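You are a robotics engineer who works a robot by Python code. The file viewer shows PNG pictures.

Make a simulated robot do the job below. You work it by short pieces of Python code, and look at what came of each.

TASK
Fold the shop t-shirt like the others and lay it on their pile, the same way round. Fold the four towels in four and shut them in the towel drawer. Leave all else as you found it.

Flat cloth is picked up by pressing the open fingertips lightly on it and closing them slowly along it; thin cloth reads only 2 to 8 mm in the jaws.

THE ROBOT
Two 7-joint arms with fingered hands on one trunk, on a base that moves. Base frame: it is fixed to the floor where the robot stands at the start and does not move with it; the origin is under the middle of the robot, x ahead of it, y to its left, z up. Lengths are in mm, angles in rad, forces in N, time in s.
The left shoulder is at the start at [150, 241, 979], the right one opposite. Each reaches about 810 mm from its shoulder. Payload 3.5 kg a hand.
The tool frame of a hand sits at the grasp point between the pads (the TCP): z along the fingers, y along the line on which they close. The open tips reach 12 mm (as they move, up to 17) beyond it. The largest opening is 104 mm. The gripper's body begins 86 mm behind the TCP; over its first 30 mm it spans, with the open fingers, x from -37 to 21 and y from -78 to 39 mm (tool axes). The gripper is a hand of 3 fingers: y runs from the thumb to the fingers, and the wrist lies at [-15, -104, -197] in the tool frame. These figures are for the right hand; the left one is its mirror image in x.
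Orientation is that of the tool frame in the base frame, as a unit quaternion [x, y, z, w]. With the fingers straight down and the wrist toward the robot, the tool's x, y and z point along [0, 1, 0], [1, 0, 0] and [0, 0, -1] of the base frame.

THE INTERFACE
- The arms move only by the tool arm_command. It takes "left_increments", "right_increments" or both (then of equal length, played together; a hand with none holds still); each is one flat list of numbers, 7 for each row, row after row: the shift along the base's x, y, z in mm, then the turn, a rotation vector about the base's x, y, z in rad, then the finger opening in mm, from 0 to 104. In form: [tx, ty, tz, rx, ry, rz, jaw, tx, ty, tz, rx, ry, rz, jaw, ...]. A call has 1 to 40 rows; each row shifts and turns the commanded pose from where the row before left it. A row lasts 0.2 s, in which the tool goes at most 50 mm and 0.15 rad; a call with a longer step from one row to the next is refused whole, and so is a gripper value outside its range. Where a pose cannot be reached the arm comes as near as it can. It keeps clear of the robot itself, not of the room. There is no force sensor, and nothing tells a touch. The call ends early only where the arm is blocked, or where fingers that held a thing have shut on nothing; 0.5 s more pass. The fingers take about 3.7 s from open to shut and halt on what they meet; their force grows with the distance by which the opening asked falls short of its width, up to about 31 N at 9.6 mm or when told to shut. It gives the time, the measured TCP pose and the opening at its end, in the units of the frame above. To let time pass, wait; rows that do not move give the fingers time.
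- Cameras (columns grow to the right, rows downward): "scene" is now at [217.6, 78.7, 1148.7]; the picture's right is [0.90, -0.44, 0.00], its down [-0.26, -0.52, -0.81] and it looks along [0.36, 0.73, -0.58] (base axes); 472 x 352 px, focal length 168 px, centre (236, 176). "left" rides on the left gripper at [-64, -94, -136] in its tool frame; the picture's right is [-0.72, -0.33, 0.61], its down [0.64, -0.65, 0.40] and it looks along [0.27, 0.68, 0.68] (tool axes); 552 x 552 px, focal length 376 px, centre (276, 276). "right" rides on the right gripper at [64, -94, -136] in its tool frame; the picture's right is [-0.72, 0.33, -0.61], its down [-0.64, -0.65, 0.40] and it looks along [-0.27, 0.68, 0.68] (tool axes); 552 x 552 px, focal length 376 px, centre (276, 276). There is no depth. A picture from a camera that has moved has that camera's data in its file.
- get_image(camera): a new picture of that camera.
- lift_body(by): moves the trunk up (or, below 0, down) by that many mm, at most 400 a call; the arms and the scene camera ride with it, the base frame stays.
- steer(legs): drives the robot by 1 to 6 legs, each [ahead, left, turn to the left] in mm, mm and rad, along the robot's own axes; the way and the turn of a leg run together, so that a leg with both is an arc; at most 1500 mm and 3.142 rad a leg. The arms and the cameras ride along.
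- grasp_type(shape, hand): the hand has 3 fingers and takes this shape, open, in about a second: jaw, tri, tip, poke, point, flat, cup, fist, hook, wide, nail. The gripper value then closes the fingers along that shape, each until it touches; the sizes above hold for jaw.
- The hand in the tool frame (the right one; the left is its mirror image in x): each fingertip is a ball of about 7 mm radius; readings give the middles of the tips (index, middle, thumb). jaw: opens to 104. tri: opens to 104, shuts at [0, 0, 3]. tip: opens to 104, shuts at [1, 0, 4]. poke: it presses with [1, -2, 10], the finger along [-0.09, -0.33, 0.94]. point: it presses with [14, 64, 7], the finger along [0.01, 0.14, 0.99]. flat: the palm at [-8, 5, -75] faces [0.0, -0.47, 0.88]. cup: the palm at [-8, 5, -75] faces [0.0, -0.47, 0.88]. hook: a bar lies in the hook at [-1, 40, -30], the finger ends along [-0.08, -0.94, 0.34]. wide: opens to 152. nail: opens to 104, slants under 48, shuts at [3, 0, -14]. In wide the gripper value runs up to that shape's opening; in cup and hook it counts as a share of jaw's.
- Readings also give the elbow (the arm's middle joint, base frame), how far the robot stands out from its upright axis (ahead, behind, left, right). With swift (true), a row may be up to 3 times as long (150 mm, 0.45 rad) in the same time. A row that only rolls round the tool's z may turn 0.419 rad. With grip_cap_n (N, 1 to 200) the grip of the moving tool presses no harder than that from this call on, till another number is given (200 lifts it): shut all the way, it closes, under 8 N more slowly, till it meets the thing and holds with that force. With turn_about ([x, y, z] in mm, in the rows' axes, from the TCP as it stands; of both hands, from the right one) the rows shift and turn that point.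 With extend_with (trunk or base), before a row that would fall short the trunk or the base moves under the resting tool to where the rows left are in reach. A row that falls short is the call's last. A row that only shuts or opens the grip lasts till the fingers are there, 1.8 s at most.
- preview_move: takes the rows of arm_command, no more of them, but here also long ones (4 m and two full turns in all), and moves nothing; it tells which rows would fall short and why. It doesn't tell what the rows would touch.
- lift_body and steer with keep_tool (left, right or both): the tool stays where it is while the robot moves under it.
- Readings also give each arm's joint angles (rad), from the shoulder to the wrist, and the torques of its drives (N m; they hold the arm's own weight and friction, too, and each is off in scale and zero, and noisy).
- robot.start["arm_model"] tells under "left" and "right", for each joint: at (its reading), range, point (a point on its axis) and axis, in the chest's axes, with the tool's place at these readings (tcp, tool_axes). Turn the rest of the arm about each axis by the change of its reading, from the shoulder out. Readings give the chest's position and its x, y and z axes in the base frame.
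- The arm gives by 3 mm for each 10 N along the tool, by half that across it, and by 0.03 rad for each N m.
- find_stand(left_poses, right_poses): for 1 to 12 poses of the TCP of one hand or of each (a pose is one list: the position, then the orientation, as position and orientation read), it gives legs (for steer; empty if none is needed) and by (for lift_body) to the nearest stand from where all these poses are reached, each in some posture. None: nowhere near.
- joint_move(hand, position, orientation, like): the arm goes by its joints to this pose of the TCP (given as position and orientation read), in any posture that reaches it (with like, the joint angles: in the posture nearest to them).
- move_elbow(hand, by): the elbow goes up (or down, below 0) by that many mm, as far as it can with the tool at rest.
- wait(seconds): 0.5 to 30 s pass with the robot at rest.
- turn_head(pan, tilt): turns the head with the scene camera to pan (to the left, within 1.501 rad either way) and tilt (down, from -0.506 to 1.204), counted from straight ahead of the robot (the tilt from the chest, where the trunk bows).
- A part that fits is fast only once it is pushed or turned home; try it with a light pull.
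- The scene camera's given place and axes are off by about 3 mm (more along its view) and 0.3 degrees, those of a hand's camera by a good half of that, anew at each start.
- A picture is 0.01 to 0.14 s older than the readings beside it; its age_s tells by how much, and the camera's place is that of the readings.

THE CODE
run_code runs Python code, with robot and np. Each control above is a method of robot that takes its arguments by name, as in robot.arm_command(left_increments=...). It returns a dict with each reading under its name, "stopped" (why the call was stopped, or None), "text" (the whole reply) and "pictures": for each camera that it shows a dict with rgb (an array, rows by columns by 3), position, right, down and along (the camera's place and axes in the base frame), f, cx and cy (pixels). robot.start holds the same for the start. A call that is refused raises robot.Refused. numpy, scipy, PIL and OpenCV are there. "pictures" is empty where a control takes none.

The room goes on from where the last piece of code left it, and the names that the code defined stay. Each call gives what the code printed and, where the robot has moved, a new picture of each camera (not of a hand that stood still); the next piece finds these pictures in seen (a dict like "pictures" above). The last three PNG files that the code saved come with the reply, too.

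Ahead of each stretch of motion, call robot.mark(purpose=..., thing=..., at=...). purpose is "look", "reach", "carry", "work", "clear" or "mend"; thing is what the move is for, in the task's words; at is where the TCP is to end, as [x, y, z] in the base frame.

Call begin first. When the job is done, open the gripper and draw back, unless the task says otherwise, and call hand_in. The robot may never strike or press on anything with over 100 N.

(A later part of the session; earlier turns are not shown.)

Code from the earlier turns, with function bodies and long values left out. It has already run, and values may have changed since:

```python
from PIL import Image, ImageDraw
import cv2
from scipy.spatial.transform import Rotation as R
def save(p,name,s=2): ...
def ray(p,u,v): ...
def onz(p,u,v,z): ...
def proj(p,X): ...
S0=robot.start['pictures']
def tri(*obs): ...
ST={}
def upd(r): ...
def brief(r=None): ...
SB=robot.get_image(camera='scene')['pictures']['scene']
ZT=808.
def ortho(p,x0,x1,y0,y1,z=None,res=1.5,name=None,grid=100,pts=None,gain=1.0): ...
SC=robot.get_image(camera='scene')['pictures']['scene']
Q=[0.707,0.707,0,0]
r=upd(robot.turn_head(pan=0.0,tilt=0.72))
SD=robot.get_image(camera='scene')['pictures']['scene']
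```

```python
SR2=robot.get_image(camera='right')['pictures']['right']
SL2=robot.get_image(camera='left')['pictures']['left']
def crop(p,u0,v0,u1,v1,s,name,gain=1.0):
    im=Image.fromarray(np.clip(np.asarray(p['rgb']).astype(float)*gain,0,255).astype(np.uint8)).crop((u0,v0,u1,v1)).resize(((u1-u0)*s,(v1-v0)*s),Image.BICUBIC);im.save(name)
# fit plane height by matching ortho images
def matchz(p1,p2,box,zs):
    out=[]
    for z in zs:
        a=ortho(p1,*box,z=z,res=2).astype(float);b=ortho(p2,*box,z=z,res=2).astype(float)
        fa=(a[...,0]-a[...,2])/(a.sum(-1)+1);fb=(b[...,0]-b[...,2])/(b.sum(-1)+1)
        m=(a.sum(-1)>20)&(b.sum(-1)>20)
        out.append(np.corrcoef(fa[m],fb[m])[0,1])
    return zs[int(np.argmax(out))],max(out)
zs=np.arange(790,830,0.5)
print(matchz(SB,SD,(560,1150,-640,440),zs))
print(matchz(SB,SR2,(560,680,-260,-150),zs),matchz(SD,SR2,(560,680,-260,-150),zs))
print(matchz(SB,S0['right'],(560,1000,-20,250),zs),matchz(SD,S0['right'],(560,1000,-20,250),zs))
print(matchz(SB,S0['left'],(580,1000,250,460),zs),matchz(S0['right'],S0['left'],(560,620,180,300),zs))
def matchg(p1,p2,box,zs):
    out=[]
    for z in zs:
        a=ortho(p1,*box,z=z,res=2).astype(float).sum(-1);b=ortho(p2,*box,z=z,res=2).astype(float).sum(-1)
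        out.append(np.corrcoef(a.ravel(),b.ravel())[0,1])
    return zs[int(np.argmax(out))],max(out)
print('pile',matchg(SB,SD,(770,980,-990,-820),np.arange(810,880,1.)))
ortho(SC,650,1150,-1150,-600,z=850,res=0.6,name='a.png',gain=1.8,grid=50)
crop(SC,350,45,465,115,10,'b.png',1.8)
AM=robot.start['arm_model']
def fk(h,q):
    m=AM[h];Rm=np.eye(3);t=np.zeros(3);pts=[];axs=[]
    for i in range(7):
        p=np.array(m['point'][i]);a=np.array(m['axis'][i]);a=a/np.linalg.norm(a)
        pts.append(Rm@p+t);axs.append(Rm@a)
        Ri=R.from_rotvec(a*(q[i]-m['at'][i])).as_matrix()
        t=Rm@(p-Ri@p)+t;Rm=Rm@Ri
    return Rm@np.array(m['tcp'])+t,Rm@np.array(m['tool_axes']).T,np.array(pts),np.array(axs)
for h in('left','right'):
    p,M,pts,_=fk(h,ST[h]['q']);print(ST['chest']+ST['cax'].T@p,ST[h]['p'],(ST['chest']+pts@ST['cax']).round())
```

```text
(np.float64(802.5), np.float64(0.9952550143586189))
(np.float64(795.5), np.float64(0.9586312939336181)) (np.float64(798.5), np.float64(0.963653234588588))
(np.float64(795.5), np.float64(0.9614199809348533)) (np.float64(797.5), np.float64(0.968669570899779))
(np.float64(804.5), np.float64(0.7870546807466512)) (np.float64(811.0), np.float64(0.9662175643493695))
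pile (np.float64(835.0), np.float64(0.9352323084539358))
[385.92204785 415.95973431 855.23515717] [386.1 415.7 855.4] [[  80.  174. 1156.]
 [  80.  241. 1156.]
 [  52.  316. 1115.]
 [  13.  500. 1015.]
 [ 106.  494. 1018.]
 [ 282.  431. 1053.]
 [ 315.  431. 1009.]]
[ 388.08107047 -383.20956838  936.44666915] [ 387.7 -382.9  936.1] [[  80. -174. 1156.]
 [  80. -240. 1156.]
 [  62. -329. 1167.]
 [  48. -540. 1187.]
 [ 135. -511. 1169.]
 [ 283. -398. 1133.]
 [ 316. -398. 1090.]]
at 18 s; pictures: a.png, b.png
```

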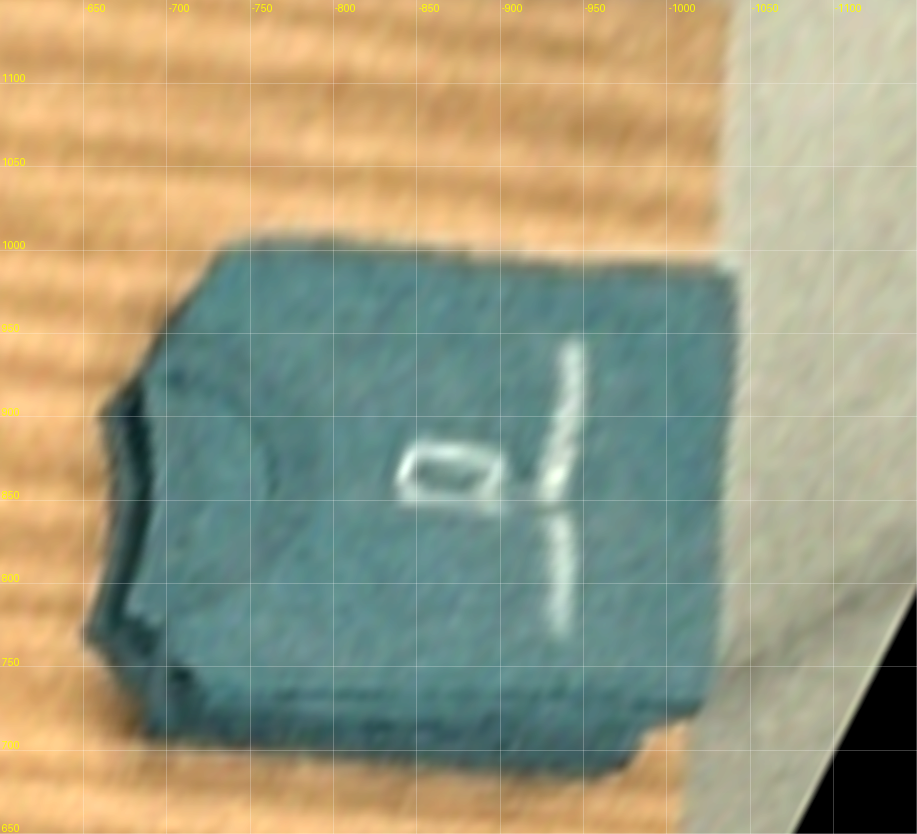

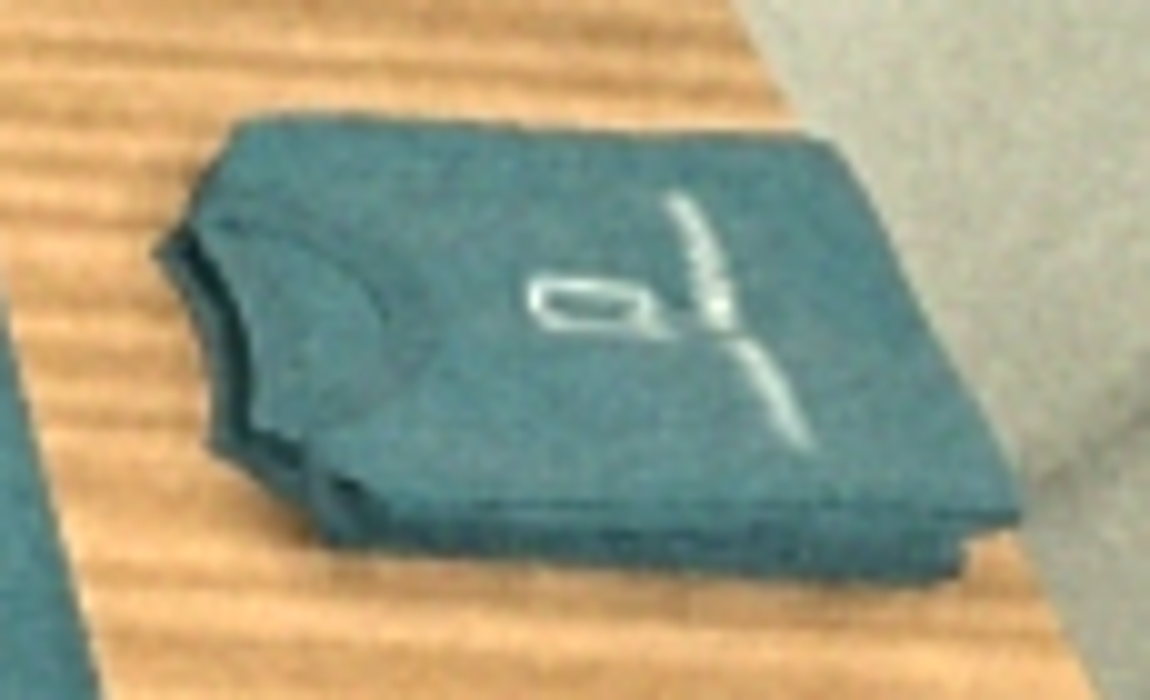

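```python
ZT=798.
R0=R.from_quat([1,1,0,0])
def ori(yaw,pitch=0,roll=0):
    # degrees. pitch>0: fingers point toward tool +y (forward); roll>0: about tool y
    return R.from_euler('z',yaw,degrees=True)*R0*R.from_euler('x',-pitch,degrees=True)*R.from_euler('y',roll,degrees=True)
CMD={}
def sync(h=None):
    for k in([h] if h else['left','right']):
        CMD[k]=dict(p=ST[k]['p'].copy(),R=ST[k]['R'],w=CMD.get(k,{}).get('w',104))
def leg_to(x,y,th,frm=None):
    bx,by,bt=ST['base'] if frm is None else frm
    d=R.from_euler('z',-bt).apply([x-bx,y-by,0])[:2];t=th-bt
    V=np.eye(2) if abs(t)<1e-6 else np.array([[np.sin(t),-(1-np.cos(t))],[1-np.cos(t),np.sin(t)]])/t
    a=np.linalg.solve(V,d);return [float(a[0]),float(a[1]),float(t)]
def drive(x,y,th,**k):
    r=upd(robot.steer(legs=[leg_to(x,y,th)],**k));sync();brief(r);return r
robot.mark(purpose='reach',thing='shop t-shirt',at=[560,-70,860])
r=drive(270,-330,-0.06);print(r['stands out'])
SE=robot.get_image(camera='scene')['pictures']['scene'];save(SE,'a.png',3)
```

```text
left [687.2  63.8 855.3] [0.727 0.686 0.    0.   ] w 103.6 q [-0.435, 0.986, 0.522, 2.276, 0.88, -1.145, 0.372] el [319.0, 169.0, 1015.0]
right [ 643.5 -733.8  935.7] [0.726 0.688 0.    0.   ] w 103.7 q [1.208, 1.803, -1.208, 2.424, -2.093, 0.897, -2.285] el [295.0, -871.0, 1187.0]
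base [281.0, -325.5, -0.058] chest [ 338.4 -332.9 1159.6] t 20.4
[460.0, 240.0, 570.0, 610.0]
at 20 s; pictures: scene, right, left, a.png
```

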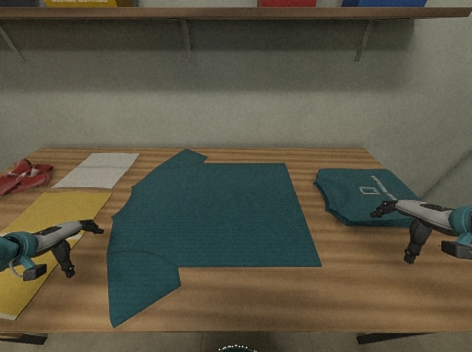

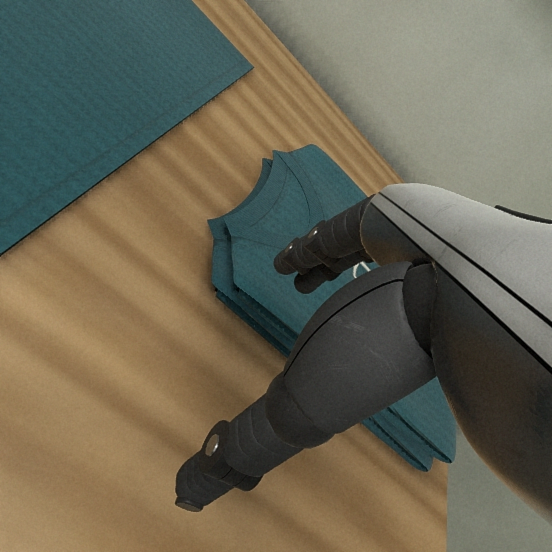

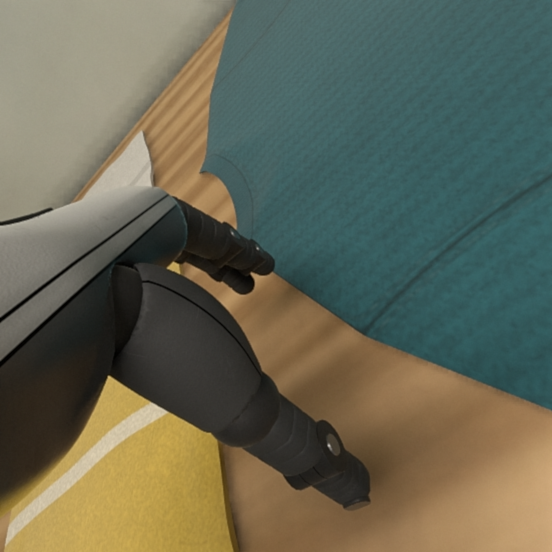

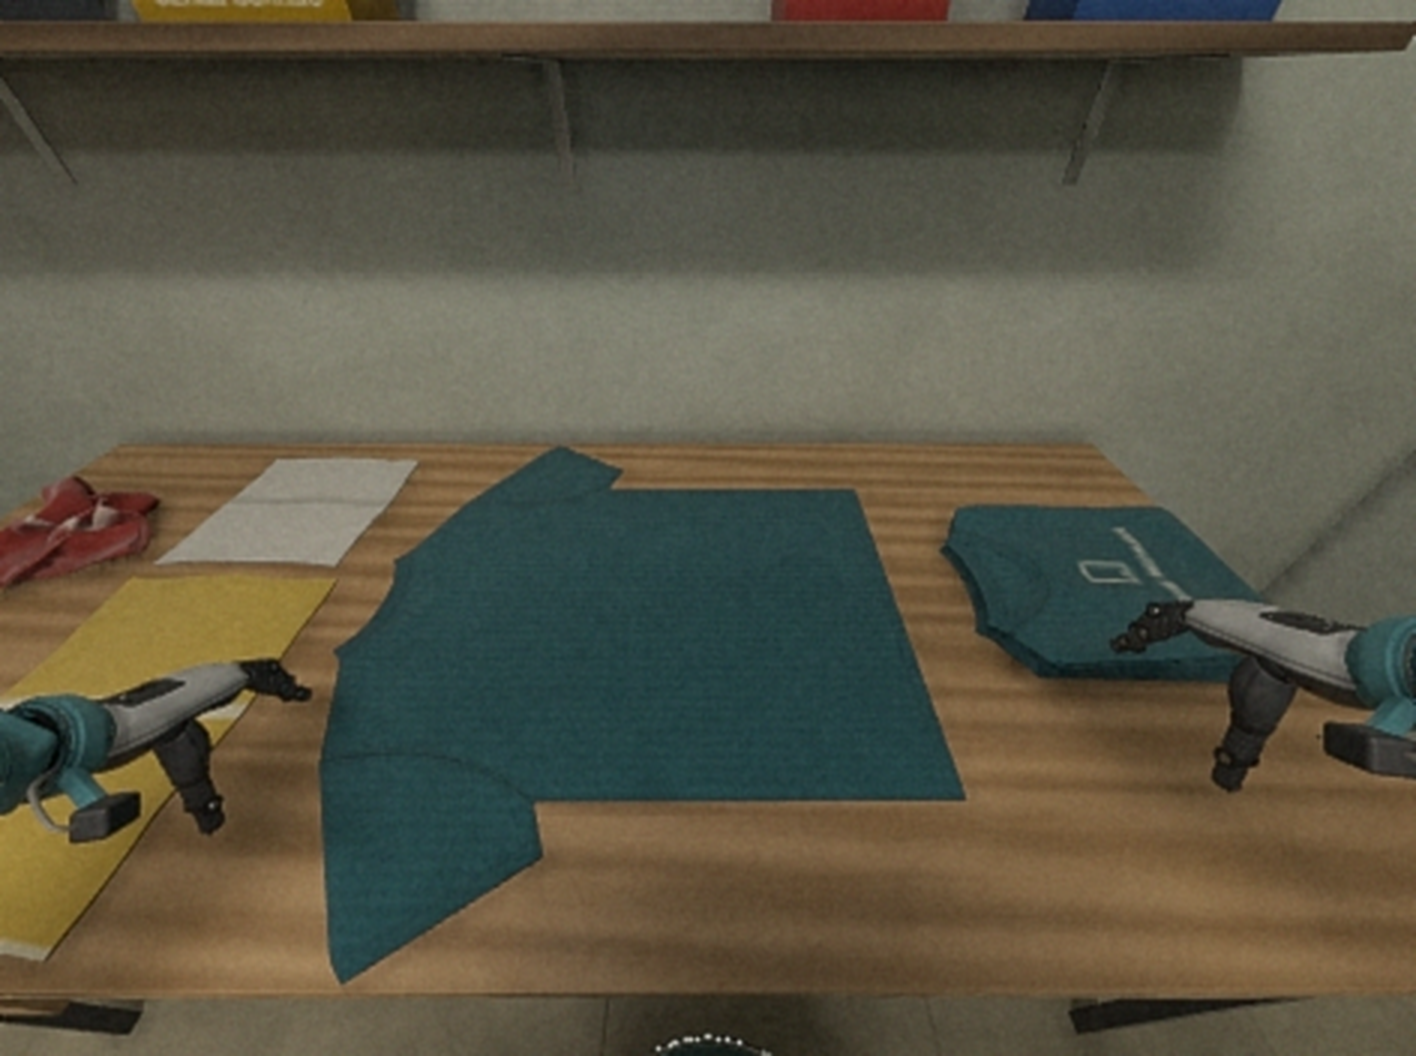

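```python
SR3=seen['right'];SL3=seen['left']
crop(SR3,180,120,480,490,3,'a.png',1.8)
zs=np.arange(785,815,0.5)
print(matchz(SB,SE,(560,1200,-640,-20),zs),matchz(SD,SE,(560,1200,-640,-20),zs))
print(matchz(SR2,SE,(560,680,-260,-150),zs),matchz(SR3,SE,(700,1100,-640,-560),zs),matchz(SL3,SE,(650,760,-20,80),zs))
print('pile',matchg(SB,SE,(820,980,-990,-820),np.arange(810,880,1.)))
ortho(SE,480,1350,-1150,200,name='b.png',gain=1.5,res=1.1)
for n_,uv in dict(collarF=(396,561),collarN=(334,651),shN=(319,766),slvN1=(342,983),slvN2=(542,856),pitN=(536,800),hemN=(965,799),hemF=(855,490),pitF=(609,489),slvF2=(623,470),slvF1=(561,446),e1=(100,992),e2=(1300,995)).items():
    print(n_,onz(SE,uv[0]/3,uv[1]/3,ZT).round(1))
```

```text
(np.float64(808.0), np.float64(0.9867447060113554)) (np.float64(806.0), np.float64(0.983684845102904))
(np.float64(800.0), np.float64(0.991356296307362)) (np.float64(804.0), np.float64(0.9780711314437321)) (np.float64(800.0), np.float64(0.988264690284893))
pile (np.float64(844.0), np.float64(0.8892931899015648))
collarF [995.1  84.2 798. ]
collarN [840.4  97.2 798. ]
shN [698.2  43.6 798. ]
slvN1 [526.4 -60.  798. ]
slvN2 [ 604.2 -198.4  798. ]
pitN [ 652.4 -183.6  798. ]
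hemN [ 629.3 -599.7  798. ]
hemF [1124.7 -629.6  798. ]
pitF [1151.9 -209.8  798. ]
slvF2 [1207.4 -229.9  798. ]
slvF1 [1294.6 -105.9  798. ]
e1 [531.8 122.5 798. ]
e2 [ 477.2 -793.3  798. ]
at 20 s; pictures: a.png, b.png
```

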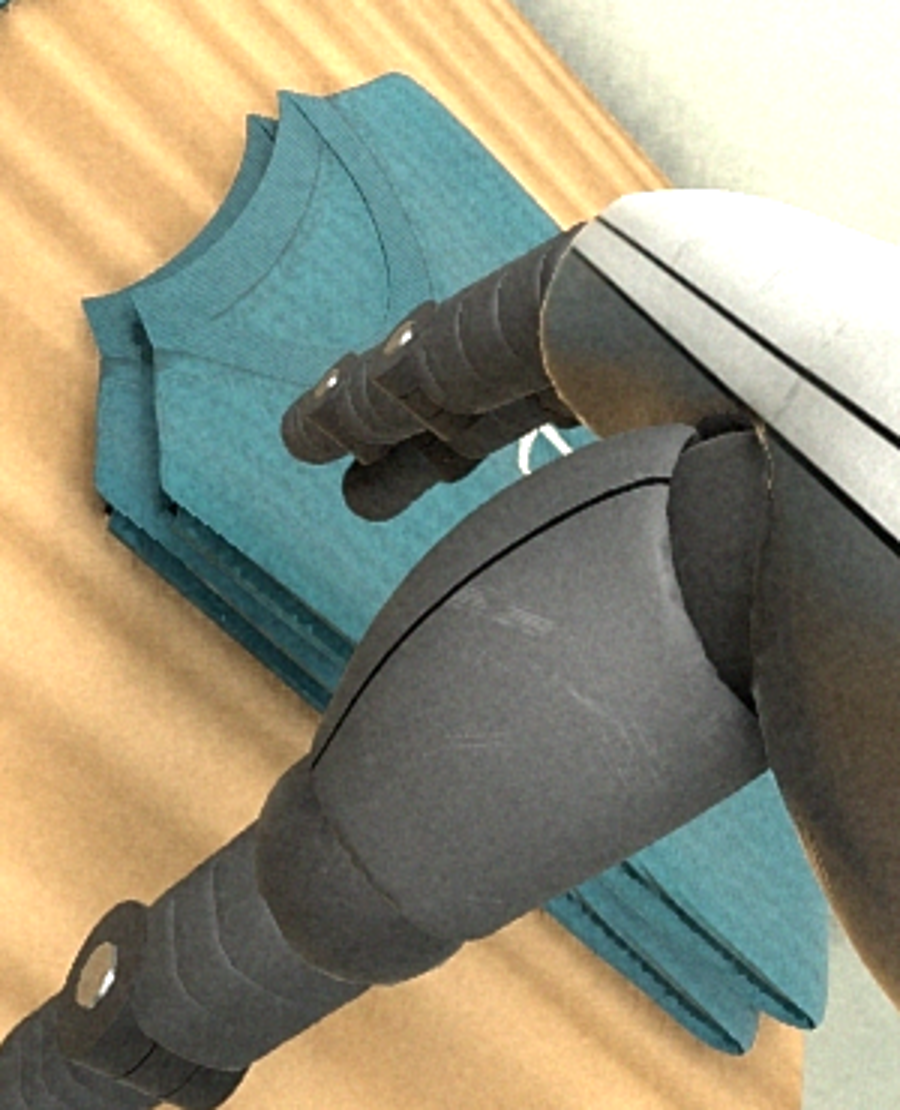

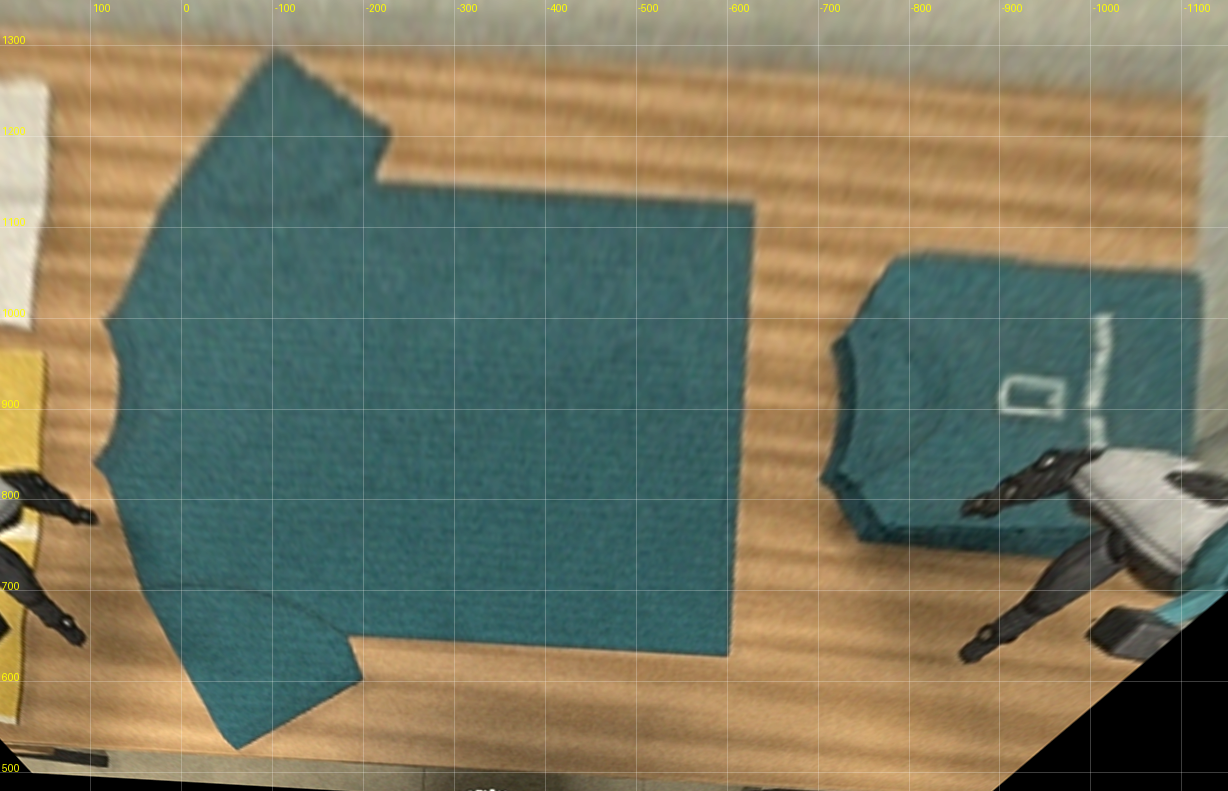

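```python
from scipy.spatial.transform import Slerp
from scipy.interpolate import PchipInterpolator, CubicSpline
def upd2base():
    th=np.arctan2(ST['cax'][1][0]*-1,ST['cax'][1][1]);return th
def ease(n,a=0.25):
    t=np.linspace(0,1,401);v=np.minimum(1,np.minimum((t+.02)/a,(1.02-t)/a));s=np.r_[0,np.cumsum((v[1:]+v[:-1])/2)];s/=s[-1]
    return np.interp(np.linspace(0,1,n+1)[1:],t,s)
def P(p,Rot,w): return dict(p=np.array(p,float),R=Rot,w=float(w))
def curve(wps,ts=None):
    ts=np.linspace(0,1,len(wps)) if ts is None else np.array(ts,float)
    pp=np.array([w['p'] for w in wps]);f=PchipInterpolator(ts,pp);sl=Slerp(ts,R.concatenate([w['R'] for w in wps]));ww=[w['w'] for w in wps]
    return lambda s:P(f(s),sl(min(max(s,0),1)),np.interp(s,ts,ww))
def steps(tr,start):
    out=[];a=start
    for b in tr:
        out.append((np.linalg.norm(b['p']-a['p']),(b['R']*a['R'].inv()).magnitude()));a=b
    return np.array(out)
def sample(fs,v=35,wv=0.13,nmin=2,a=0.25):
    n=nmin
    while True:
        trs={h:[f(s) for s in ease(n,a)] for h,f in fs.items()}
        ok=all((steps(trs[h],fs[h](0)).max(0)<=[v,wv]).all() for h in fs)
        if ok: return trs
        n+=1
def rows_of(tr,start):
    rows=[];a=start
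    for b in tr:
        rows+=list(map(float,b['p']-a['p']))+list(map(float,(b['R']*a['R'].inv()).as_rotvec()))+[float(np.clip(b['w'],0,104))];a=b
    return rows
TIPS=[]
def preview(trs,start=None):
    start=start or CMD
    n=len(next(iter(trs.values())));k=max(1,int(np.ceil(n/40)))
    idx=list(range(n-1,-1,-k))[::-1]
    r=robot.preview_move(**{h+'_increments':rows_of([tr[i] for i in idx],start[h]) for h,tr in trs.items()})
    print('preview(%d rows,k=%d):'%(n,k),'\n'.join(l for l in r['text'].split('\n') if 'fingertips' not in l));return 'every row is in reach' in r['text']
def play(trs,quiet=False,**kw):
    n=len(next(iter(trs.values())));m=int(np.ceil(n/40));sz=int(np.ceil(n/m))
    for i in range(0,n,sz):
        args={h+'_increments':rows_of(tr[i:i+sz],CMD[h]) for h,tr in trs.items()}
        r=upd(robot.arm_command(**args,**kw))
        for h,tr in trs.items(): CMD[h]=dict(tr[min(i+sz,n)-1])
        for h in trs: TIPS.append((h,ST[h]['w'],ST[h]['tips']))
        bad=r['stopped'] or any(np.linalg.norm(ST[h]['p']-CMD[h]['p'])>12 for h in trs)
        if bad:
            print('!!',r['text']);sync();return r
    if not quiet:
        for h in trs: print(h,'p',ST[h]['p'],'err',(ST[h]['p']-CMD[h]['p']).round(1),'rot',round((ST[h]['R']*CMD[h]['R'].inv()).magnitude(),3),'w',ST[h]['w'],'tips',ST[h]['tips'],'\n   q',ST[h]['q'],'tq',ST[h]['tq'],'el',ST[h]['el'])
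    return r
def path(ts=None,v=35,wv=0.13,nmin=2,a=0.25,start=None,**hands):
    start=start or CMD
    return sample({h:curve([start[h]]+list(w),ts) for h,w in hands.items()},v,wv,nmin,a)
def cat(*T):
    return {h:sum([t[h] for t in T],[]) for h in T[0]}
def last(T): return {h:T[h][-1] for h in T}
robot.mark(purpose='reach',thing='shop t-shirt, near sleeve and hem corner',at=[563,-70,855])
r=upd(robot.lift_body(by=70,keep_tool='both'));sync();brief(r)
T=path(left=[P([563,-70,850],ori(-14.7),48)],right=[P([666,-582,850],ori(-3.4),48)],nmin=10)
if preview(T): play(T)
```

```text
left [687.4  63.5 854.3] [0.727 0.686 0.    0.   ] w 103.6 q [-0.347, 0.934, 0.232, 2.089, 0.731, -0.99, 0.342] el [313.0, 156.0, 1059.0]
right [ 643.8 -734.1  934.9] [0.726 0.688 0.    0.   ] w 103.7 q [1.107, 1.653, -1.407, 2.3, -2.382, 0.796, -2.142] el [312.0, -876.0, 1229.0]
base [281.3, -325.9, -0.058] chest [ 317.7 -331.8 1229.5] t 22.1
preview(10 rows,k=1): left hand would fall short: row 9, 10 (row 9: joint 4 at its end (1 is at the shoulder); short by 17.0 mm and 0.017 rad; the last pose is in reach with the trunk moved by 50.0 mm; with extend_with the robot looks for a place from which the rows are in reach)
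at 22 s; pictures: scene
```

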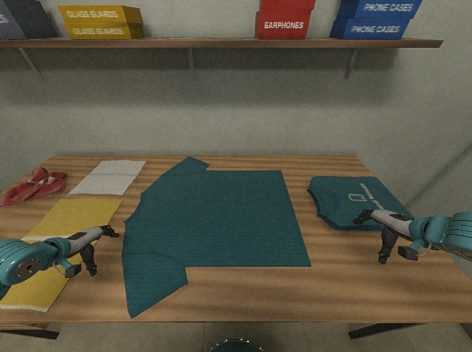

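```python
for q4 in (0.035,0.2,0.4,0.6,1,1.5,2,2.3,2.513):
    q=list(AM['left']['at']);q[3]=q4;_,_,pts,_=fk('left',q);print(q4,np.linalg.norm(pts[5]-pts[1]).round(1))
def chest_at(z):
    zz=[986.6,1159.7,1229.5,1326.3,1660];return np.interp(z,zz,[131.3,60.1,39.4,18.4,0]),np.interp(z,zz,[.373,.168,.11,.0516,0])
def stance():
    th=np.arctan2(-ST['cax'][1][0],ST['cax'][1][1]);cx,_=chest_at(ST['chest'][2])
    return np.array([ST['chest'][0]-cx*np.cos(th),ST['chest'][1]-cx*np.sin(th),th,ST['chest'][2]])
def chest_frame(st):
    cx,pi=chest_at(st[3]);Rc=R.from_euler('z',st[2])*R.from_euler('y',pi)
    return np.array([st[0]+cx*np.cos(st[2]),st[1]+cx*np.sin(st[2]),st[3]]),Rc
def wrist(h,w): return w['p']+w['R'].apply([15 if h=='left' else -15,-104,-197])
def dist(h,w,st=None):
    c,Rc=chest_frame(stance() if st is None else st)
    return np.linalg.norm(wrist(h,w)-(c+Rc.apply([20,240.5 if h=='left' else -240.5,0])))
print(stance(),ST['cax'])
for yaw in(-15,-25,-35,-45,-60,0,15,28):
    print(yaw,[dist('left',P([563,-70,z],ori(yaw),0)).round() for z in(812,835,850)],dist('left',P([955,-92,825],ori(yaw),0)).round())
```

```text
0.035 580.8
0.2 582.8
0.4 579.8
0.6 571.1
1 536.6
1.5 463.8
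2 362.2
2.3 290.2
2.513 235.0
[ 2.78363383e+02 -3.29566039e+02 -5.67299292e-02  1.22950000e+03] [[ 0.9924 -0.0564 -0.1094]
 [ 0.0567  0.9984  0.    ]
 [ 0.1092 -0.0062  0.994 ]]
-15 [np.float64(255.0), np.float64(236.0), np.float64(223.0)] 549.0
-25 [np.float64(264.0), np.float64(245.0), np.float64(233.0)] 558.0
-35 [np.float64(274.0), np.float64(256.0), np.float64(244.0)] 570.0
-45 [np.float64(285.0), np.float64(268.0), np.float64(257.0)] 585.0
-60 [np.float64(303.0), np.float64(287.0), np.float64(277.0)] 609.0
0 [np.float64(246.0), np.float64(226.0), np.float64(213.0)] 541.0
15 [np.float64(244.0), np.float64(223.0), np.float64(210.0)] 540.0
28 [np.float64(246.0), np.float64(226.0), np.float64(213.0)] 546.0
at 22 s; pictures: none, as the robot has not moved
```

```python
T=path(left=[P([566,-79,840],ori(-32),48)],right=[P([666,-582,840],ori(-3.4),48)],nmin=11)
if preview(T): play(T)
```

```text
preview(11 rows,k=1): every row is in reach
left p [565.8 -78.8 841.3] err [-0.2  0.2  1.3] rot 0.004 w 47.9 tips [[-5.8, 30.0, 5.2], [11.4, 31.5, 4.4], [0.5, -31.9, 2.5]] 
   q [-0.635, 0.885, 0.077, 2.471, 0.581, -0.906, 0.145] tq [0.26, 5.17, 2.74, 3.97, -0.05, 0.46, 0.17] el [257.0, 148.0, 1069.0]
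right p [ 665.8 -582.   841.7] err [-0.2  0.   1.7] rot 0.006 w 47.3 tips [[6.6, 31.2, 3.8], [-10.7, 31.4, 4.0], [-0.1, -32.5, 3.3]] 
   q [1.119, 1.065, -1.693, 2.244, -2.859, 1.18, -1.616] tq [6.59, 4.23, 3.32, 3.52, -0.56, -0.18, -0.02] el [452.0, -831.0, 1133.0]
at 26 s; pictures: scene, right, left
```

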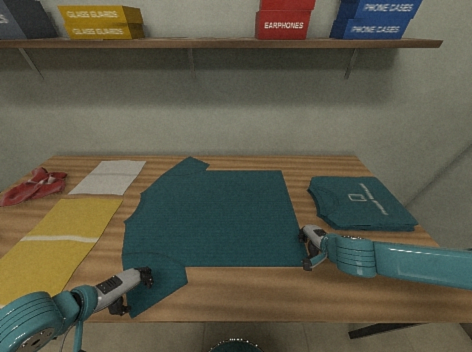

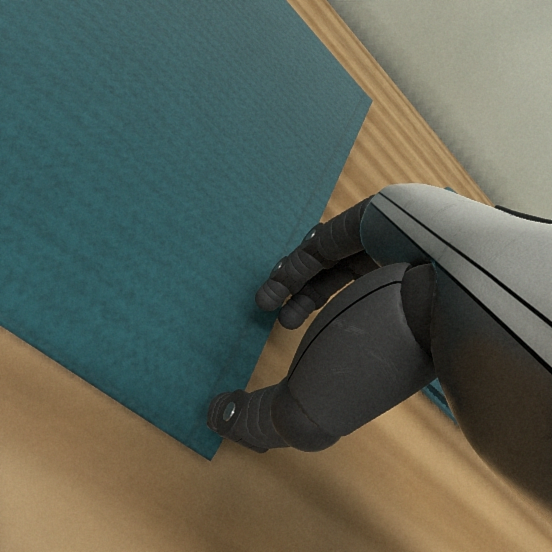

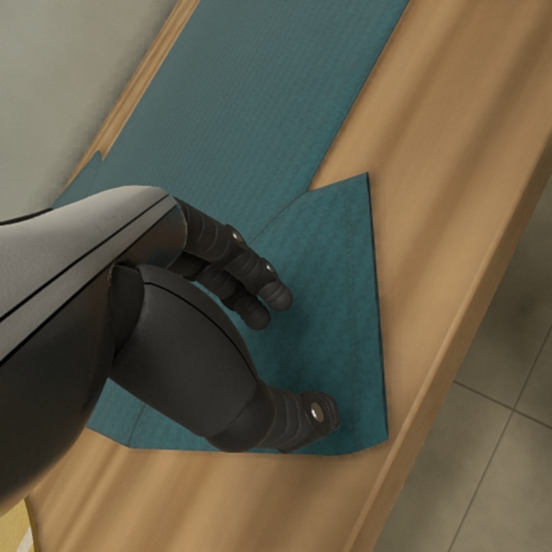

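```python
SL4=seen['left'];SR4=seen['right'];SF=seen['scene']
print('cuff',tri((SL4,368.5,172),(SR2,121.5,99.5)),tri((SL4,368.5,172),(SE,542/3,856/3)))
print('pit',tri((SL4,309,191),(SR2,133,73)),tri((SL4,309,191),(SE,536/3,800/3)))
print('sh',tri((SL4,131,447),(SL3,366,336)))
print('tip',tri((SL4,388,440),(SE,342/3,983/3)),tri((SL4,388,440),(SB,749/3,672/3)))
print('hemN',tri((SR4,210,460),(SE,965/3,799/3)),tri((SR4,210,460),(SB,1065/3,619/3)))
print('hemF',tri((SR4,372,100),(SR3,254,67),(SR2,424,172)))
zs=np.arange(790,815,0.5)
print(matchz(SL4,SR2,(570,680,-260,-150),zs),matchz(SL4,SL3,(640,720,0,70),zs),matchz(SR4,SR3,(800,1150,-660,-580),zs))
for z in(799,802,805): print(z,onz(SL4,388,440,z).round(1),onz(SR4,210,460,z).round(1))
def tipsw(h):
    return ST[h]['p']+ST[h]['R'].apply(ST[h]['tips'])
for h,p,nm in(('left',SL4,'a.png'),('right',SR4,'b.png')):
    I=Image.fromarray(p['rgb']).resize((1104,1104),Image.BICUBIC);d=ImageDraw.Draw(I)
    for t in tipsw(h):
        u=proj(p,t)*2;rr=2*7*p['f']/((t-p['position'])@p['along']);d.ellipse([u[0]-rr,u[1]-rr,u[0]+rr,u[1]+rr],outline='red')
        u=proj(p,[t[0],t[1],802])*2;d.ellipse([u[0]-4,u[1]-4,u[0]+4,u[1]+4],fill='yellow')
    I.save(nm)
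```

```text
cuff (array([ 601.7, -200. ,  805. ]), [array([-0.7, -0.5]), array([-0.5,  0.3])]) (array([ 602.1, -200.2,  804.2]), [array([-0.4,  0. ]), array([0. , 0.1])])
pit (array([ 644. , -183.1,  805.4]), [array([-0.5, -0.4]), array([-0.4,  0.3])]) (array([ 650.4, -185.3,  800.5]), [array([-1.7,  0.3]), array([0.2, 0.4])])
sh (array([700.3,  41.4, 800.7]), [array([-0. ,  0.8]), array([ 0.3, -0.9])])
tip (array([526. , -62. , 801.7]), [array([ 0.2, -0. ]), array([ 0., -0.])]) (array([522. , -62.6, 814.2]), [array([-3.1,  0.6]), array([0.2, 0.2])])
hemN (array([ 613.4, -576.7,  844.2]), [array([0., 0.]), array([-0.,  0.])]) (array([ 624.8, -593. ,  807.1]), [array([-1.7, -3.6]), array([0.4, 0.1])])
hemF (array([1111.6, -624.3,  807.2]), [array([0.3, 1.4]), array([-0.5,  0.1]), array([ 0.2, -0.9])])
(np.float64(802.5), np.float64(0.9833539848368932)) (np.float64(803.0), np.float64(0.9634630581369621)) (np.float64(805.0), np.float64(0.9176090369162802))
799 [527.2 -61.6 799. ] [ 626.  -598.3  799. ]
802 [525.9 -61.9 802. ] [ 625.2 -596.9  802. ]
805 [524.7 -62.3 805. ] [ 624.4 -595.5  805. ]
at 26 s; pictures: a.png, b.png
```

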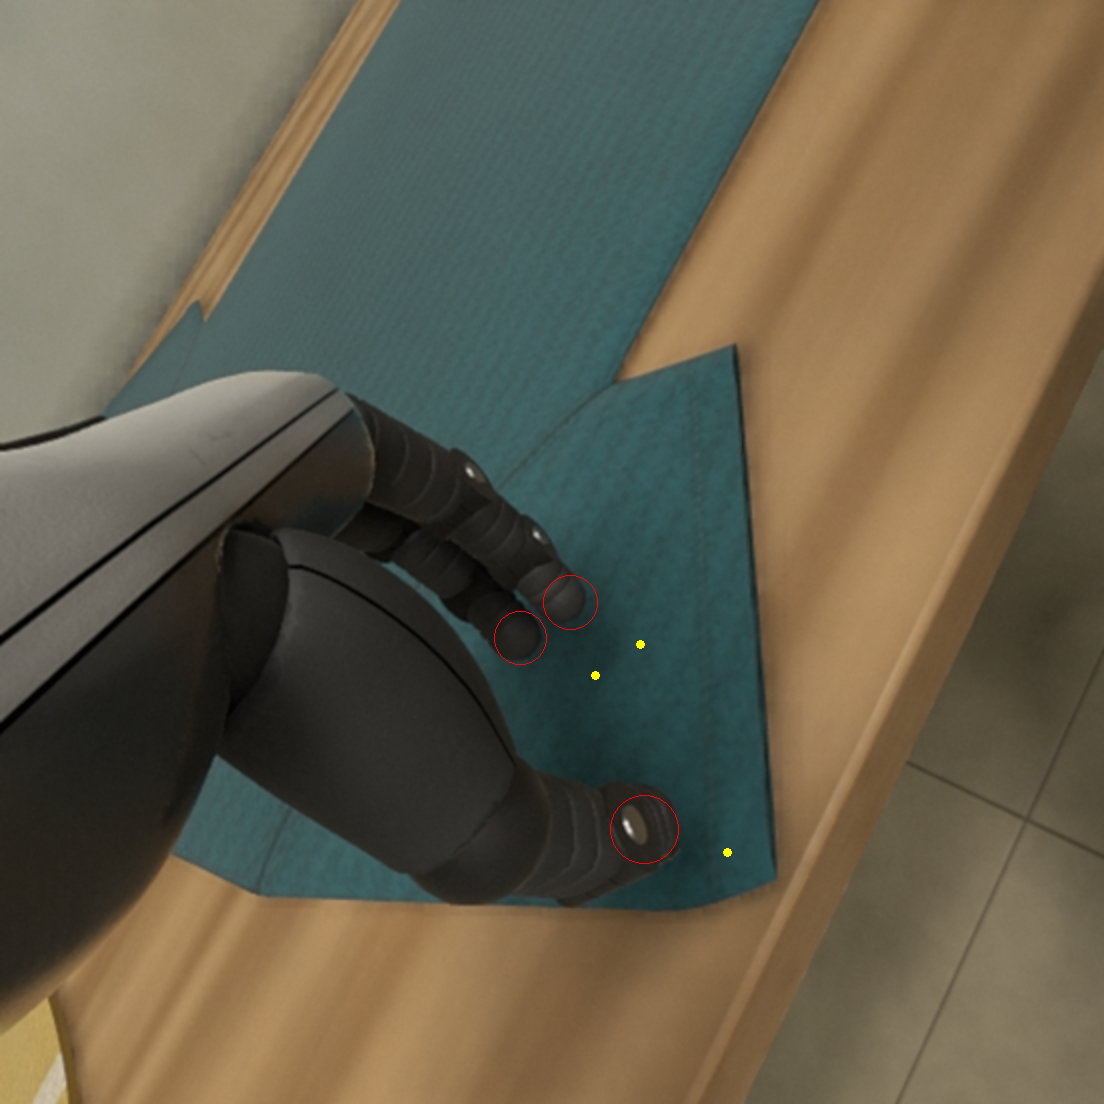

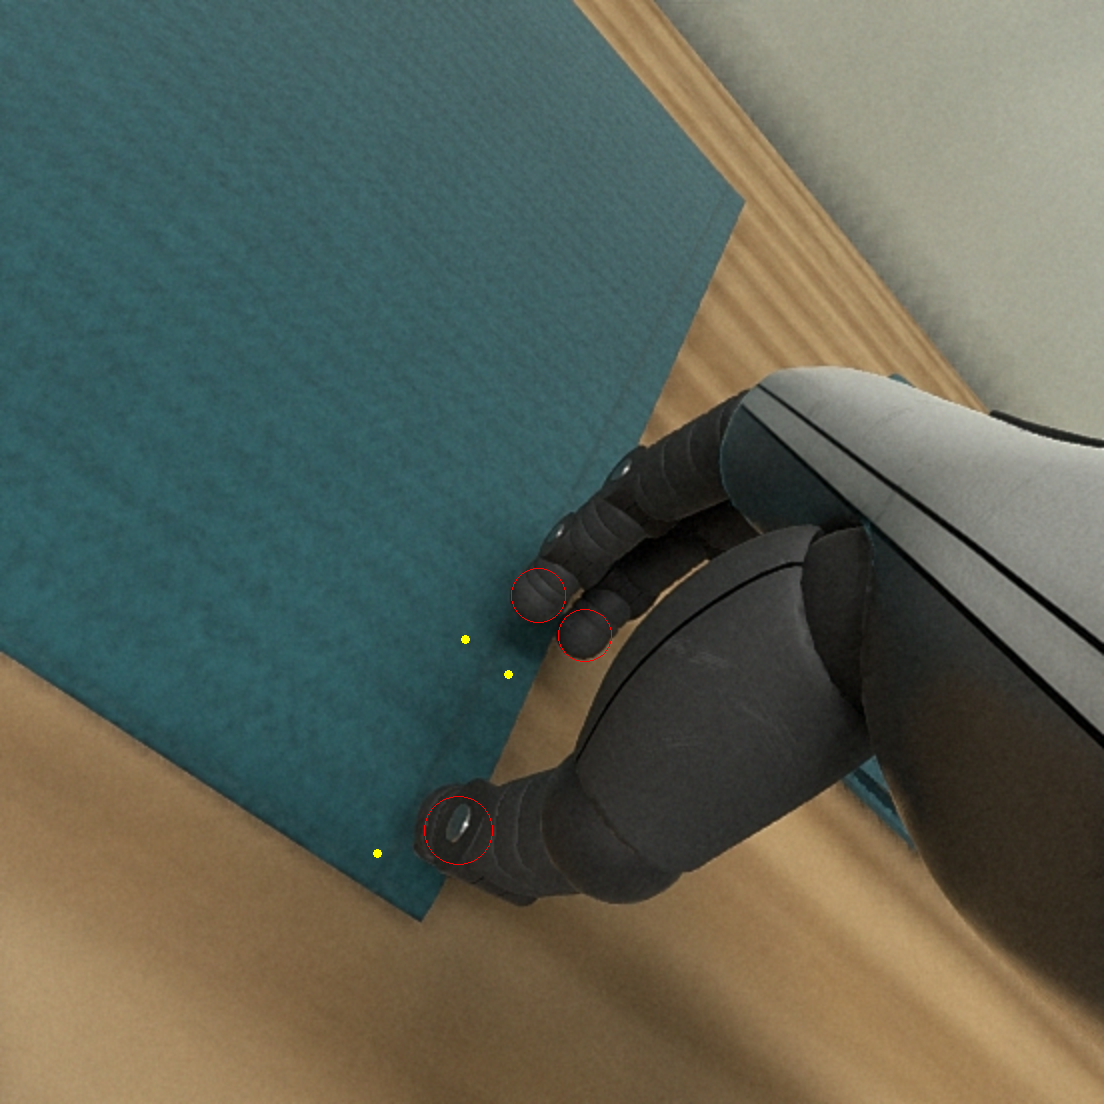

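```python
ZT=802.
def jac(h):
    p,M,pts,axs=fk(h,ST[h]['q']);C=ST['cax'].T
    return np.array([C@np.cross(a,p-o) for a,o in zip(axs,pts)])/1000.
def force(h,tq0):
    J=jac(h);d=np.array(ST[h]['tq'])-np.array(tq0);W=np.array([1,1,1,1,3,3,3])
    return (-np.linalg.lstsq(J*W[:,None],d*W,rcond=None)[0]).round(1)
def shift(h,d,w=None,base=None):
    b=base or CMD[h];return P(b['p']+np.array(d,float),b['R'],b['w'] if w is None else w)
T=path(left=[P([566,-77,817],ori(-32),48)],right=[P([663,-580,817],ori(-3.4),48)],nmin=4)
play(T);tq0={h:ST[h]['tq'] for h in('left','right')}
T=path(left=[shift('left',[0,0,-5])],right=[shift('right',[0,0,-5])],nmin=2)
play(T)
for h in tq0: print(h,force(h,tq0[h]))
```

```text
!! t: 26.3
left_position: [565.1, -78.0, 829.6]
left_orientation: [0.875, 0.485, -0.001, -0.002]
left_gripper_width: 47.9
left_shape: jaw
left_fingertips: [[-5.8, 30.0, 5.2], [11.4, 31.5, 4.4], [0.5, -31.9, 2.5]]
left_joint angles: [-0.63, 0.871, 0.049, 2.436, 0.565, -0.876, 0.127]
left_joint torques: [-0.19, 4.6, 2.46, 4.16, -0.06, 0.56, 0.13]
left_elbow: [255.0, 145.0, 1066.0]
right_position: [665.6, -581.4, 838.0]
right_orientation: [0.728, 0.685, -0.001, -0.001]
right_gripper_width: 47.3
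right_shape: jaw
right_fingertips: [[6.6, 31.2, 3.8], [-10.7, 31.4, 4.0], [-0.1, -32.5, 3.3]]
right_joint angles: [1.11, 1.059, -1.696, 2.236, -2.869, 1.175, -1.613]
right_joint torques: [6.76, 4.21, 3.84, 3.21, -0.56, -0.15, 0.03]
right_elbow: [453.0, -830.0, 1132.0]
right hand out of reach, approached as far as the arm can: row 2 (row 2: joint 5 at its end (1 is at the shoulder); short by 9.0 mm and 0.017 rad)
left joints allow a turn about the tool's z of: [4.538, -0.349]
right joints allow a turn about the tool's z of: [5.411, -0.873]
trunk travel left (down, up): [-324.0, 430.0]
robot x, y, heading: [281.3, -325.9, -0.058]
stands out: [470.0, 240.0, 550.0, 550.0]
chest position: [317.4, -331.8, 1229.9]
chest axes: [[0.9924, -0.0564, -0.109], [0.0567, 0.9984, 0.0], [0.1088, -0.0062, 0.994]]
head pan, tilt: [0.0, 0.723]
left p [565.6 -78.1 824.9] err [ 0.5 -0.1  0.3] rot 0.0 w 47.9 tips [[-5.8, 30.0, 5.2], [11.4, 31.5, 4.4], [0.5, -31.9, 2.5]] 
   q [-0.623, 0.866, 0.035, 2.423, 0.559, -0.866, 0.12] tq [-0.2, 4.7, 2.59, 3.62, -0.05, 0.47, 0.13] el [255.0, 143.0, 1064.0]
right p [ 666.4 -581.3  833.6] err [0.8 0.1 0.6] rot 0.009 w 47.3 tips [[6.6, 31.2, 3.8], [-10.7, 31.4, 4.0], [-0.1, -32.5, 3.3]] 
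   q [1.107, 1.051, -1.696, 2.218, -2.864, 1.164, -1.616] tq [6.8, 3.45, 3.55, 2.9, -0.62, -0.12, 0.08] el [454.0, -828.0, 1130.0]
left [-0.3 -0.2  1.1]
right [-1.3 -0.5  1.9]
at 27 s; pictures: scene, right, left
```

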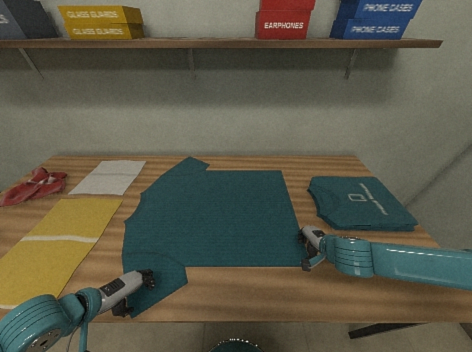

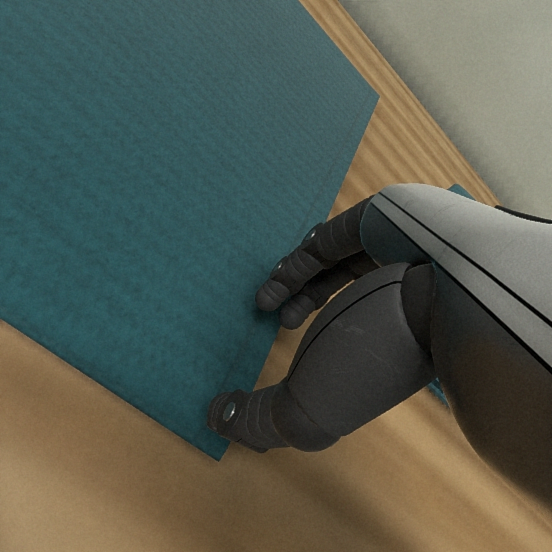

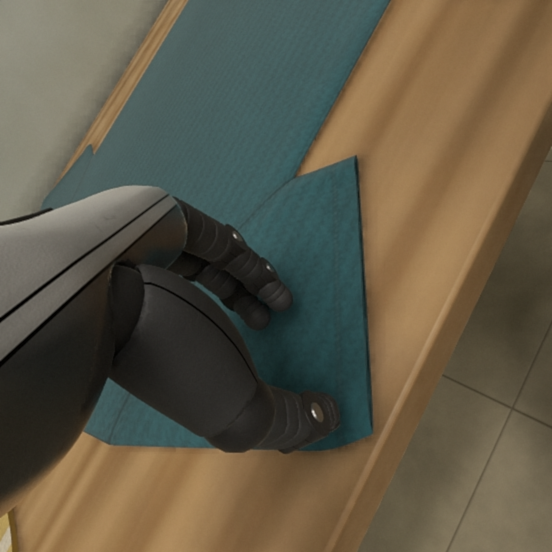

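```python
LO=np.array([r_[0] for r_ in AM['left']['range']]);HI=np.array([r_[1] for r_ in AM['left']['range']])
def fkw(h,q,st=None):
    if st is None: c,C=ST['chest'],ST['cax'].T
    else: c,Rc=chest_frame(st);C=Rc.as_matrix()
    p,M,pts,axs=fk(h,q);return c+C@p,C@M,c+pts@C.T,axs@C.T
def J6(p,pts,axs): return np.vstack([np.cross(axs,p-pts).T/300,axs.T])
def ik(h,w,q,st=None,it=30,null=None):
    q=np.array(q,float)
    for i in range(it):
        p,M,pts,axs=fkw(h,q,st);e=np.r_[(w['p']-p)/300,(w['R']*R.from_matrix(M).inv()).as_rotvec()]
        if np.linalg.norm(e)<1e-4:break
        J=J6(p,pts,axs);dq=J.T@np.linalg.solve(J@J.T+1e-4*np.eye(6),e);q+=dq*min(1,0.4/max(abs(dq).max(),1e-9))
    return q,np.linalg.norm(e)
def selfmotion(h,w,q,st=None,n=14,ds=0.2):
    out=[]
    for sg in(1,-1):
        qq,_=ik(h,w,q,st);prev=None;L=[]
        for i in range(n):
            p,M,pts,axs=fkw(h,qq,st);L.append((qq.copy(),pts[3].copy()));N=np.linalg.svd(J6(p,pts,axs))[2][-1]
            N=N*(np.sign(N@prev) if prev is not None else sg*np.sign(N[2]));prev=N;qq,_=ik(h,w,qq+ds*N,st)
        out=L[::-1]+out[1:] if sg==-1 else L
    return out
np.set_printoptions(suppress=True,linewidth=170,precision=3)
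for q,e in selfmotion('right',P([663,-580,812],ori(-3.4),0),ST['right']['q'],n=16,ds=0.3): print(q.round(2),e.round(),'margin',min((q-LO).min(),(HI-q).min()).round(2))
```

```text
[ 1.55 -0.87 -3.96  2.18 -3.32  1.09  1.2 ] [ 542. -369. 1181.] margin -1.4
[ 1.68 -0.77 -3.78  2.18 -3.31  1.06  1.03] [ 564. -390. 1206.] margin -1.22
[ 1.79 -0.64 -3.62  2.18 -3.29  1.04  0.85] [ 584. -419. 1230.] margin -1.06
[ 1.87 -0.49 -3.48  2.18 -3.26  1.01  0.65] [ 602. -455. 1251.] margin -0.92
[ 1.92 -0.33 -3.36  2.18 -3.23  0.99  0.44] [ 614. -498. 1268.] margin -0.8
[ 1.95 -0.16 -3.25  2.18 -3.19  0.98  0.22] [ 621. -544. 1278.] margin -0.68
[ 1.96  0.01 -3.15  2.18 -3.15  0.98  0.  ] [ 621. -592. 1282.] margin -0.58
[ 1.95  0.18 -3.04  2.18 -3.11  0.98 -0.22] [ 615. -640. 1278.] margin -0.48
[ 1.92  0.34 -2.93  2.18 -3.07  0.99 -0.44] [ 602. -685. 1268.] margin -0.37
[ 1.87  0.5  -2.81  2.18 -3.03  1.01 -0.65] [ 584. -726. 1252.] margin -0.24
[ 1.8   0.65 -2.67  2.18 -3.    1.03 -0.85] [ 562. -760. 1231.] margin -0.14
[ 1.69  0.78 -2.51  2.18 -2.98  1.05 -1.03] [ 538. -786. 1207.] margin -0.12
[ 1.56  0.88 -2.33  2.18 -2.96  1.08 -1.2 ] [ 514. -804. 1183.] margin -0.1
[ 1.4   0.96 -2.13  2.18 -2.96  1.1  -1.34] [ 492. -815. 1160.] margin -0.09
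[ 1.23  1.   -1.93  2.18 -2.95  1.12 -1.46] [ 472. -822. 1139.] margin -0.09
[ 1.06  1.03 -1.72  2.18 -2.95  1.14 -1.57] [ 453. -824. 1119.] margin -0.09
[ 0.87  1.03 -1.5   2.18 -2.95  1.16 -1.68] [ 435. -824. 1099.] margin -0.09
[ 0.69  1.01 -1.29  2.18 -2.95  1.18 -1.79] [ 417. -820. 1080.] margin -0.09
[ 0.52  0.98 -1.08  2.18 -2.96  1.2  -1.91] [ 398. -813. 1059.] margin -0.1
[ 0.36  0.91 -0.88  2.18 -2.97  1.22 -2.04] [ 378. -801. 1036.] margin -0.1
[ 0.21  0.82 -0.69  2.18 -2.98  1.24 -2.18] [ 356. -783. 1012.] margin -0.12
[ 0.09  0.69 -0.52  2.18 -3.    1.27 -2.35] [ 335. -756.  987.] margin -0.14
[ 0.01  0.54 -0.37  2.18 -3.03  1.29 -2.53] [ 315. -720.  963.] margin -0.16
[-0.05  0.38 -0.23  2.18 -3.06  1.31 -2.73] [ 300. -676.  944.] margin -0.2
[-0.08  0.2  -0.11  2.18 -3.1   1.32 -2.93] [ 292. -627.  931.] margin -0.23
[-0.09  0.01  0.    2.18 -3.13  1.33 -3.13] [ 291. -575.  927.] margin -0.27
[-0.08 -0.17  0.11  2.18 -3.17  1.33 -3.34] [ 298. -523.  930.] margin -0.33
[-0.05 -0.35  0.23  2.18 -3.21  1.32 -3.54] [ 311. -475.  941.] margin -0.54
[ 0.01 -0.52  0.37  2.18 -3.24  1.3  -3.73] [ 331. -432.  960.] margin -0.73
[ 0.09 -0.67  0.52  2.18 -3.27  1.28 -3.92] [ 355. -398.  982.] margin -0.92
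[ 0.21 -0.8   0.69  2.18 -3.29  1.26 -4.09] [ 380. -373. 1007.] margin -1.08
at 27 s; pictures: none, as the robot has not moved
```

```python
wA=P([672,-582,900],ori(-3.4),48);wB=P([668,-581,885],ori(-3.4),48)
qA,_=ik('right',wA,ST['right']['q']);print(qA)
for q,e in selfmotion('right',wB,[0.5,0.98,-1.08,2.18,0.18,-1.2,1.2],n=8,ds=0.3): print(q.round(2),e.round(),'margin',min((q-LO).min(),(HI-q).min()).round(2))
qB,_=ik('right',wB,[0.2,0.98,-0.9,2.18,0.18,-1.2,1.0]);print(qB)
for s in np.linspace(0,1,11):
    p,M,pts,_=fkw('right',qA+(qB-qA)*s);print(p.round(),(p+M@[64,-94,-136]).round(),pts[5].round())
```

```text
[ 1.242  1.113 -1.63   2.353 -2.685  1.262 -1.689]
[ 1.87  0.91 -2.43  2.34  0.38 -1.08  1.9 ] [ 510. -811. 1245.] margin 0.13
[ 1.72  1.   -2.24  2.34  0.39 -1.13  1.77] [ 492. -825. 1217.] margin 0.18
[ 1.55  1.06 -2.04  2.34  0.4  -1.18  1.65] [ 476. -832. 1192.] margin 0.18
[ 1.36  1.09 -1.83  2.34  0.4  -1.22  1.55] [ 462. -836. 1170.] margin 0.18
[ 1.18  1.1  -1.62  2.34  0.4  -1.25  1.46] [ 450. -837. 1149.] margin 0.18
[ 0.99  1.1  -1.41  2.34  0.4  -1.29  1.38] [ 437. -836. 1128.] margin 0.18
[ 0.8   1.07 -1.19  2.34  0.39 -1.32  1.28] [ 424. -832. 1106.] margin 0.18
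[ 0.62  1.03 -0.99  2.34  0.37 -1.36  1.18] [ 410. -824. 1082.] margin 0.18
[ 0.46  0.95 -0.79  2.34  0.35 -1.41  1.06] [ 394. -812. 1055.] margin 0.18
[ 0.32  0.85 -0.6   2.34  0.32 -1.46  0.92] [ 378. -792. 1025.] margin 0.18
[ 0.2   0.71 -0.44  2.34  0.28 -1.51  0.76] [ 361. -763.  995.] margin 0.18
[ 0.13  0.55 -0.31  2.34  0.22 -1.55  0.58] [ 347. -725.  967.] margin 0.18
[ 0.08  0.37 -0.19  2.34  0.16 -1.59  0.39] [ 336. -679.  944.] margin 0.18
[ 0.05  0.19 -0.09  2.34  0.09 -1.62  0.2 ] [ 331. -628.  930.] margin 0.18
[ 0.04  0.    0.01  2.34  0.01 -1.63 -0.  ] [ 332. -575.  925.] margin 0.18
[ 0.424  0.933 -0.745  2.338  0.348 -1.419  1.034]
[ 672. -582.  900.] [ 582. -513. 1036.] [ 567. -591. 1097.]
[ 629. -489.  905.] [ 586. -489. 1077.] [ 567. -586. 1096.]
[ 603. -413.  953.] [ 607. -491. 1112.] [ 567. -582. 1095.]
[ 606. -370. 1025.] [ 636. -513. 1125.] [ 567. -579. 1095.]
[ 641. -366. 1091.] [ 660. -541. 1110.] [ 567. -577. 1093.]
[ 694. -395. 1128.] [ 665. -561. 1073.] [ 567. -576. 1092.]
[ 745. -444. 1123.] [ 649. -565. 1034.] [ 567. -576. 1091.]
[ 775. -498. 1078.] [ 621. -552. 1009.] [ 566. -578. 1089.]
[ 772. -542. 1011.] [ 595. -533. 1004.] [ 565. -580. 1087.]
[ 734. -569.  940.] [ 581. -517. 1012.] [ 564. -585. 1085.]
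[ 668. -581.  885.] [ 578. -512. 1021.] [ 563. -590. 1082.]
at 27 s; pictures: none, as the robot has not moved
```

```python
robot.mark(purpose='mend',thing='right wrist posture, to reach the t-shirt hem',at=[668,-581,885])
T=path(right=[wA],nmin=4);play(T)
try:
    r=upd(robot.joint_move(hand='right',position=list(map(float,wB['p'])),orientation=list(map(float,wB['R'].as_quat())),like=list(map(float,qB))));sync('right');brief(r)
except robot.Refused as e: print('refused',e)
```

```text
right p [ 672.1 -582.   900.4] err [0.1 0.  0.4] rot 0.004 w 47.3 tips [[6.6, 31.2, 3.8], [-10.7, 31.4, 4.0], [-0.1, -32.5, 3.3]] 
   q [1.232, 1.114, -1.616, 2.353, -2.679, 1.265, -1.695] tq [7.38, 2.37, 4.41, 2.16, -0.5, -0.12, -0.02] el [452.0, -839.0, 1158.0]
left [565.6 -78.  824.9] [ 0.875  0.485 -0.001 -0.002] w 47.9 q [-0.625, 0.867, 0.038, 2.426, 0.56, -0.867, 0.122] el [255.0, 144.0, 1063.0]
right [ 667.5 -580.9  884.8] [ 0.728  0.686  0.001 -0.001] w 47.4 q [0.391, 0.916, -0.703, 2.342, 0.346, -1.426, 1.011] el [387.0, -805.0, 1042.0]
base [281.3, -325.9, -0.058] chest [ 317.6 -331.8 1229. ] t 32.6
at 33 s; pictures: scene, right
```

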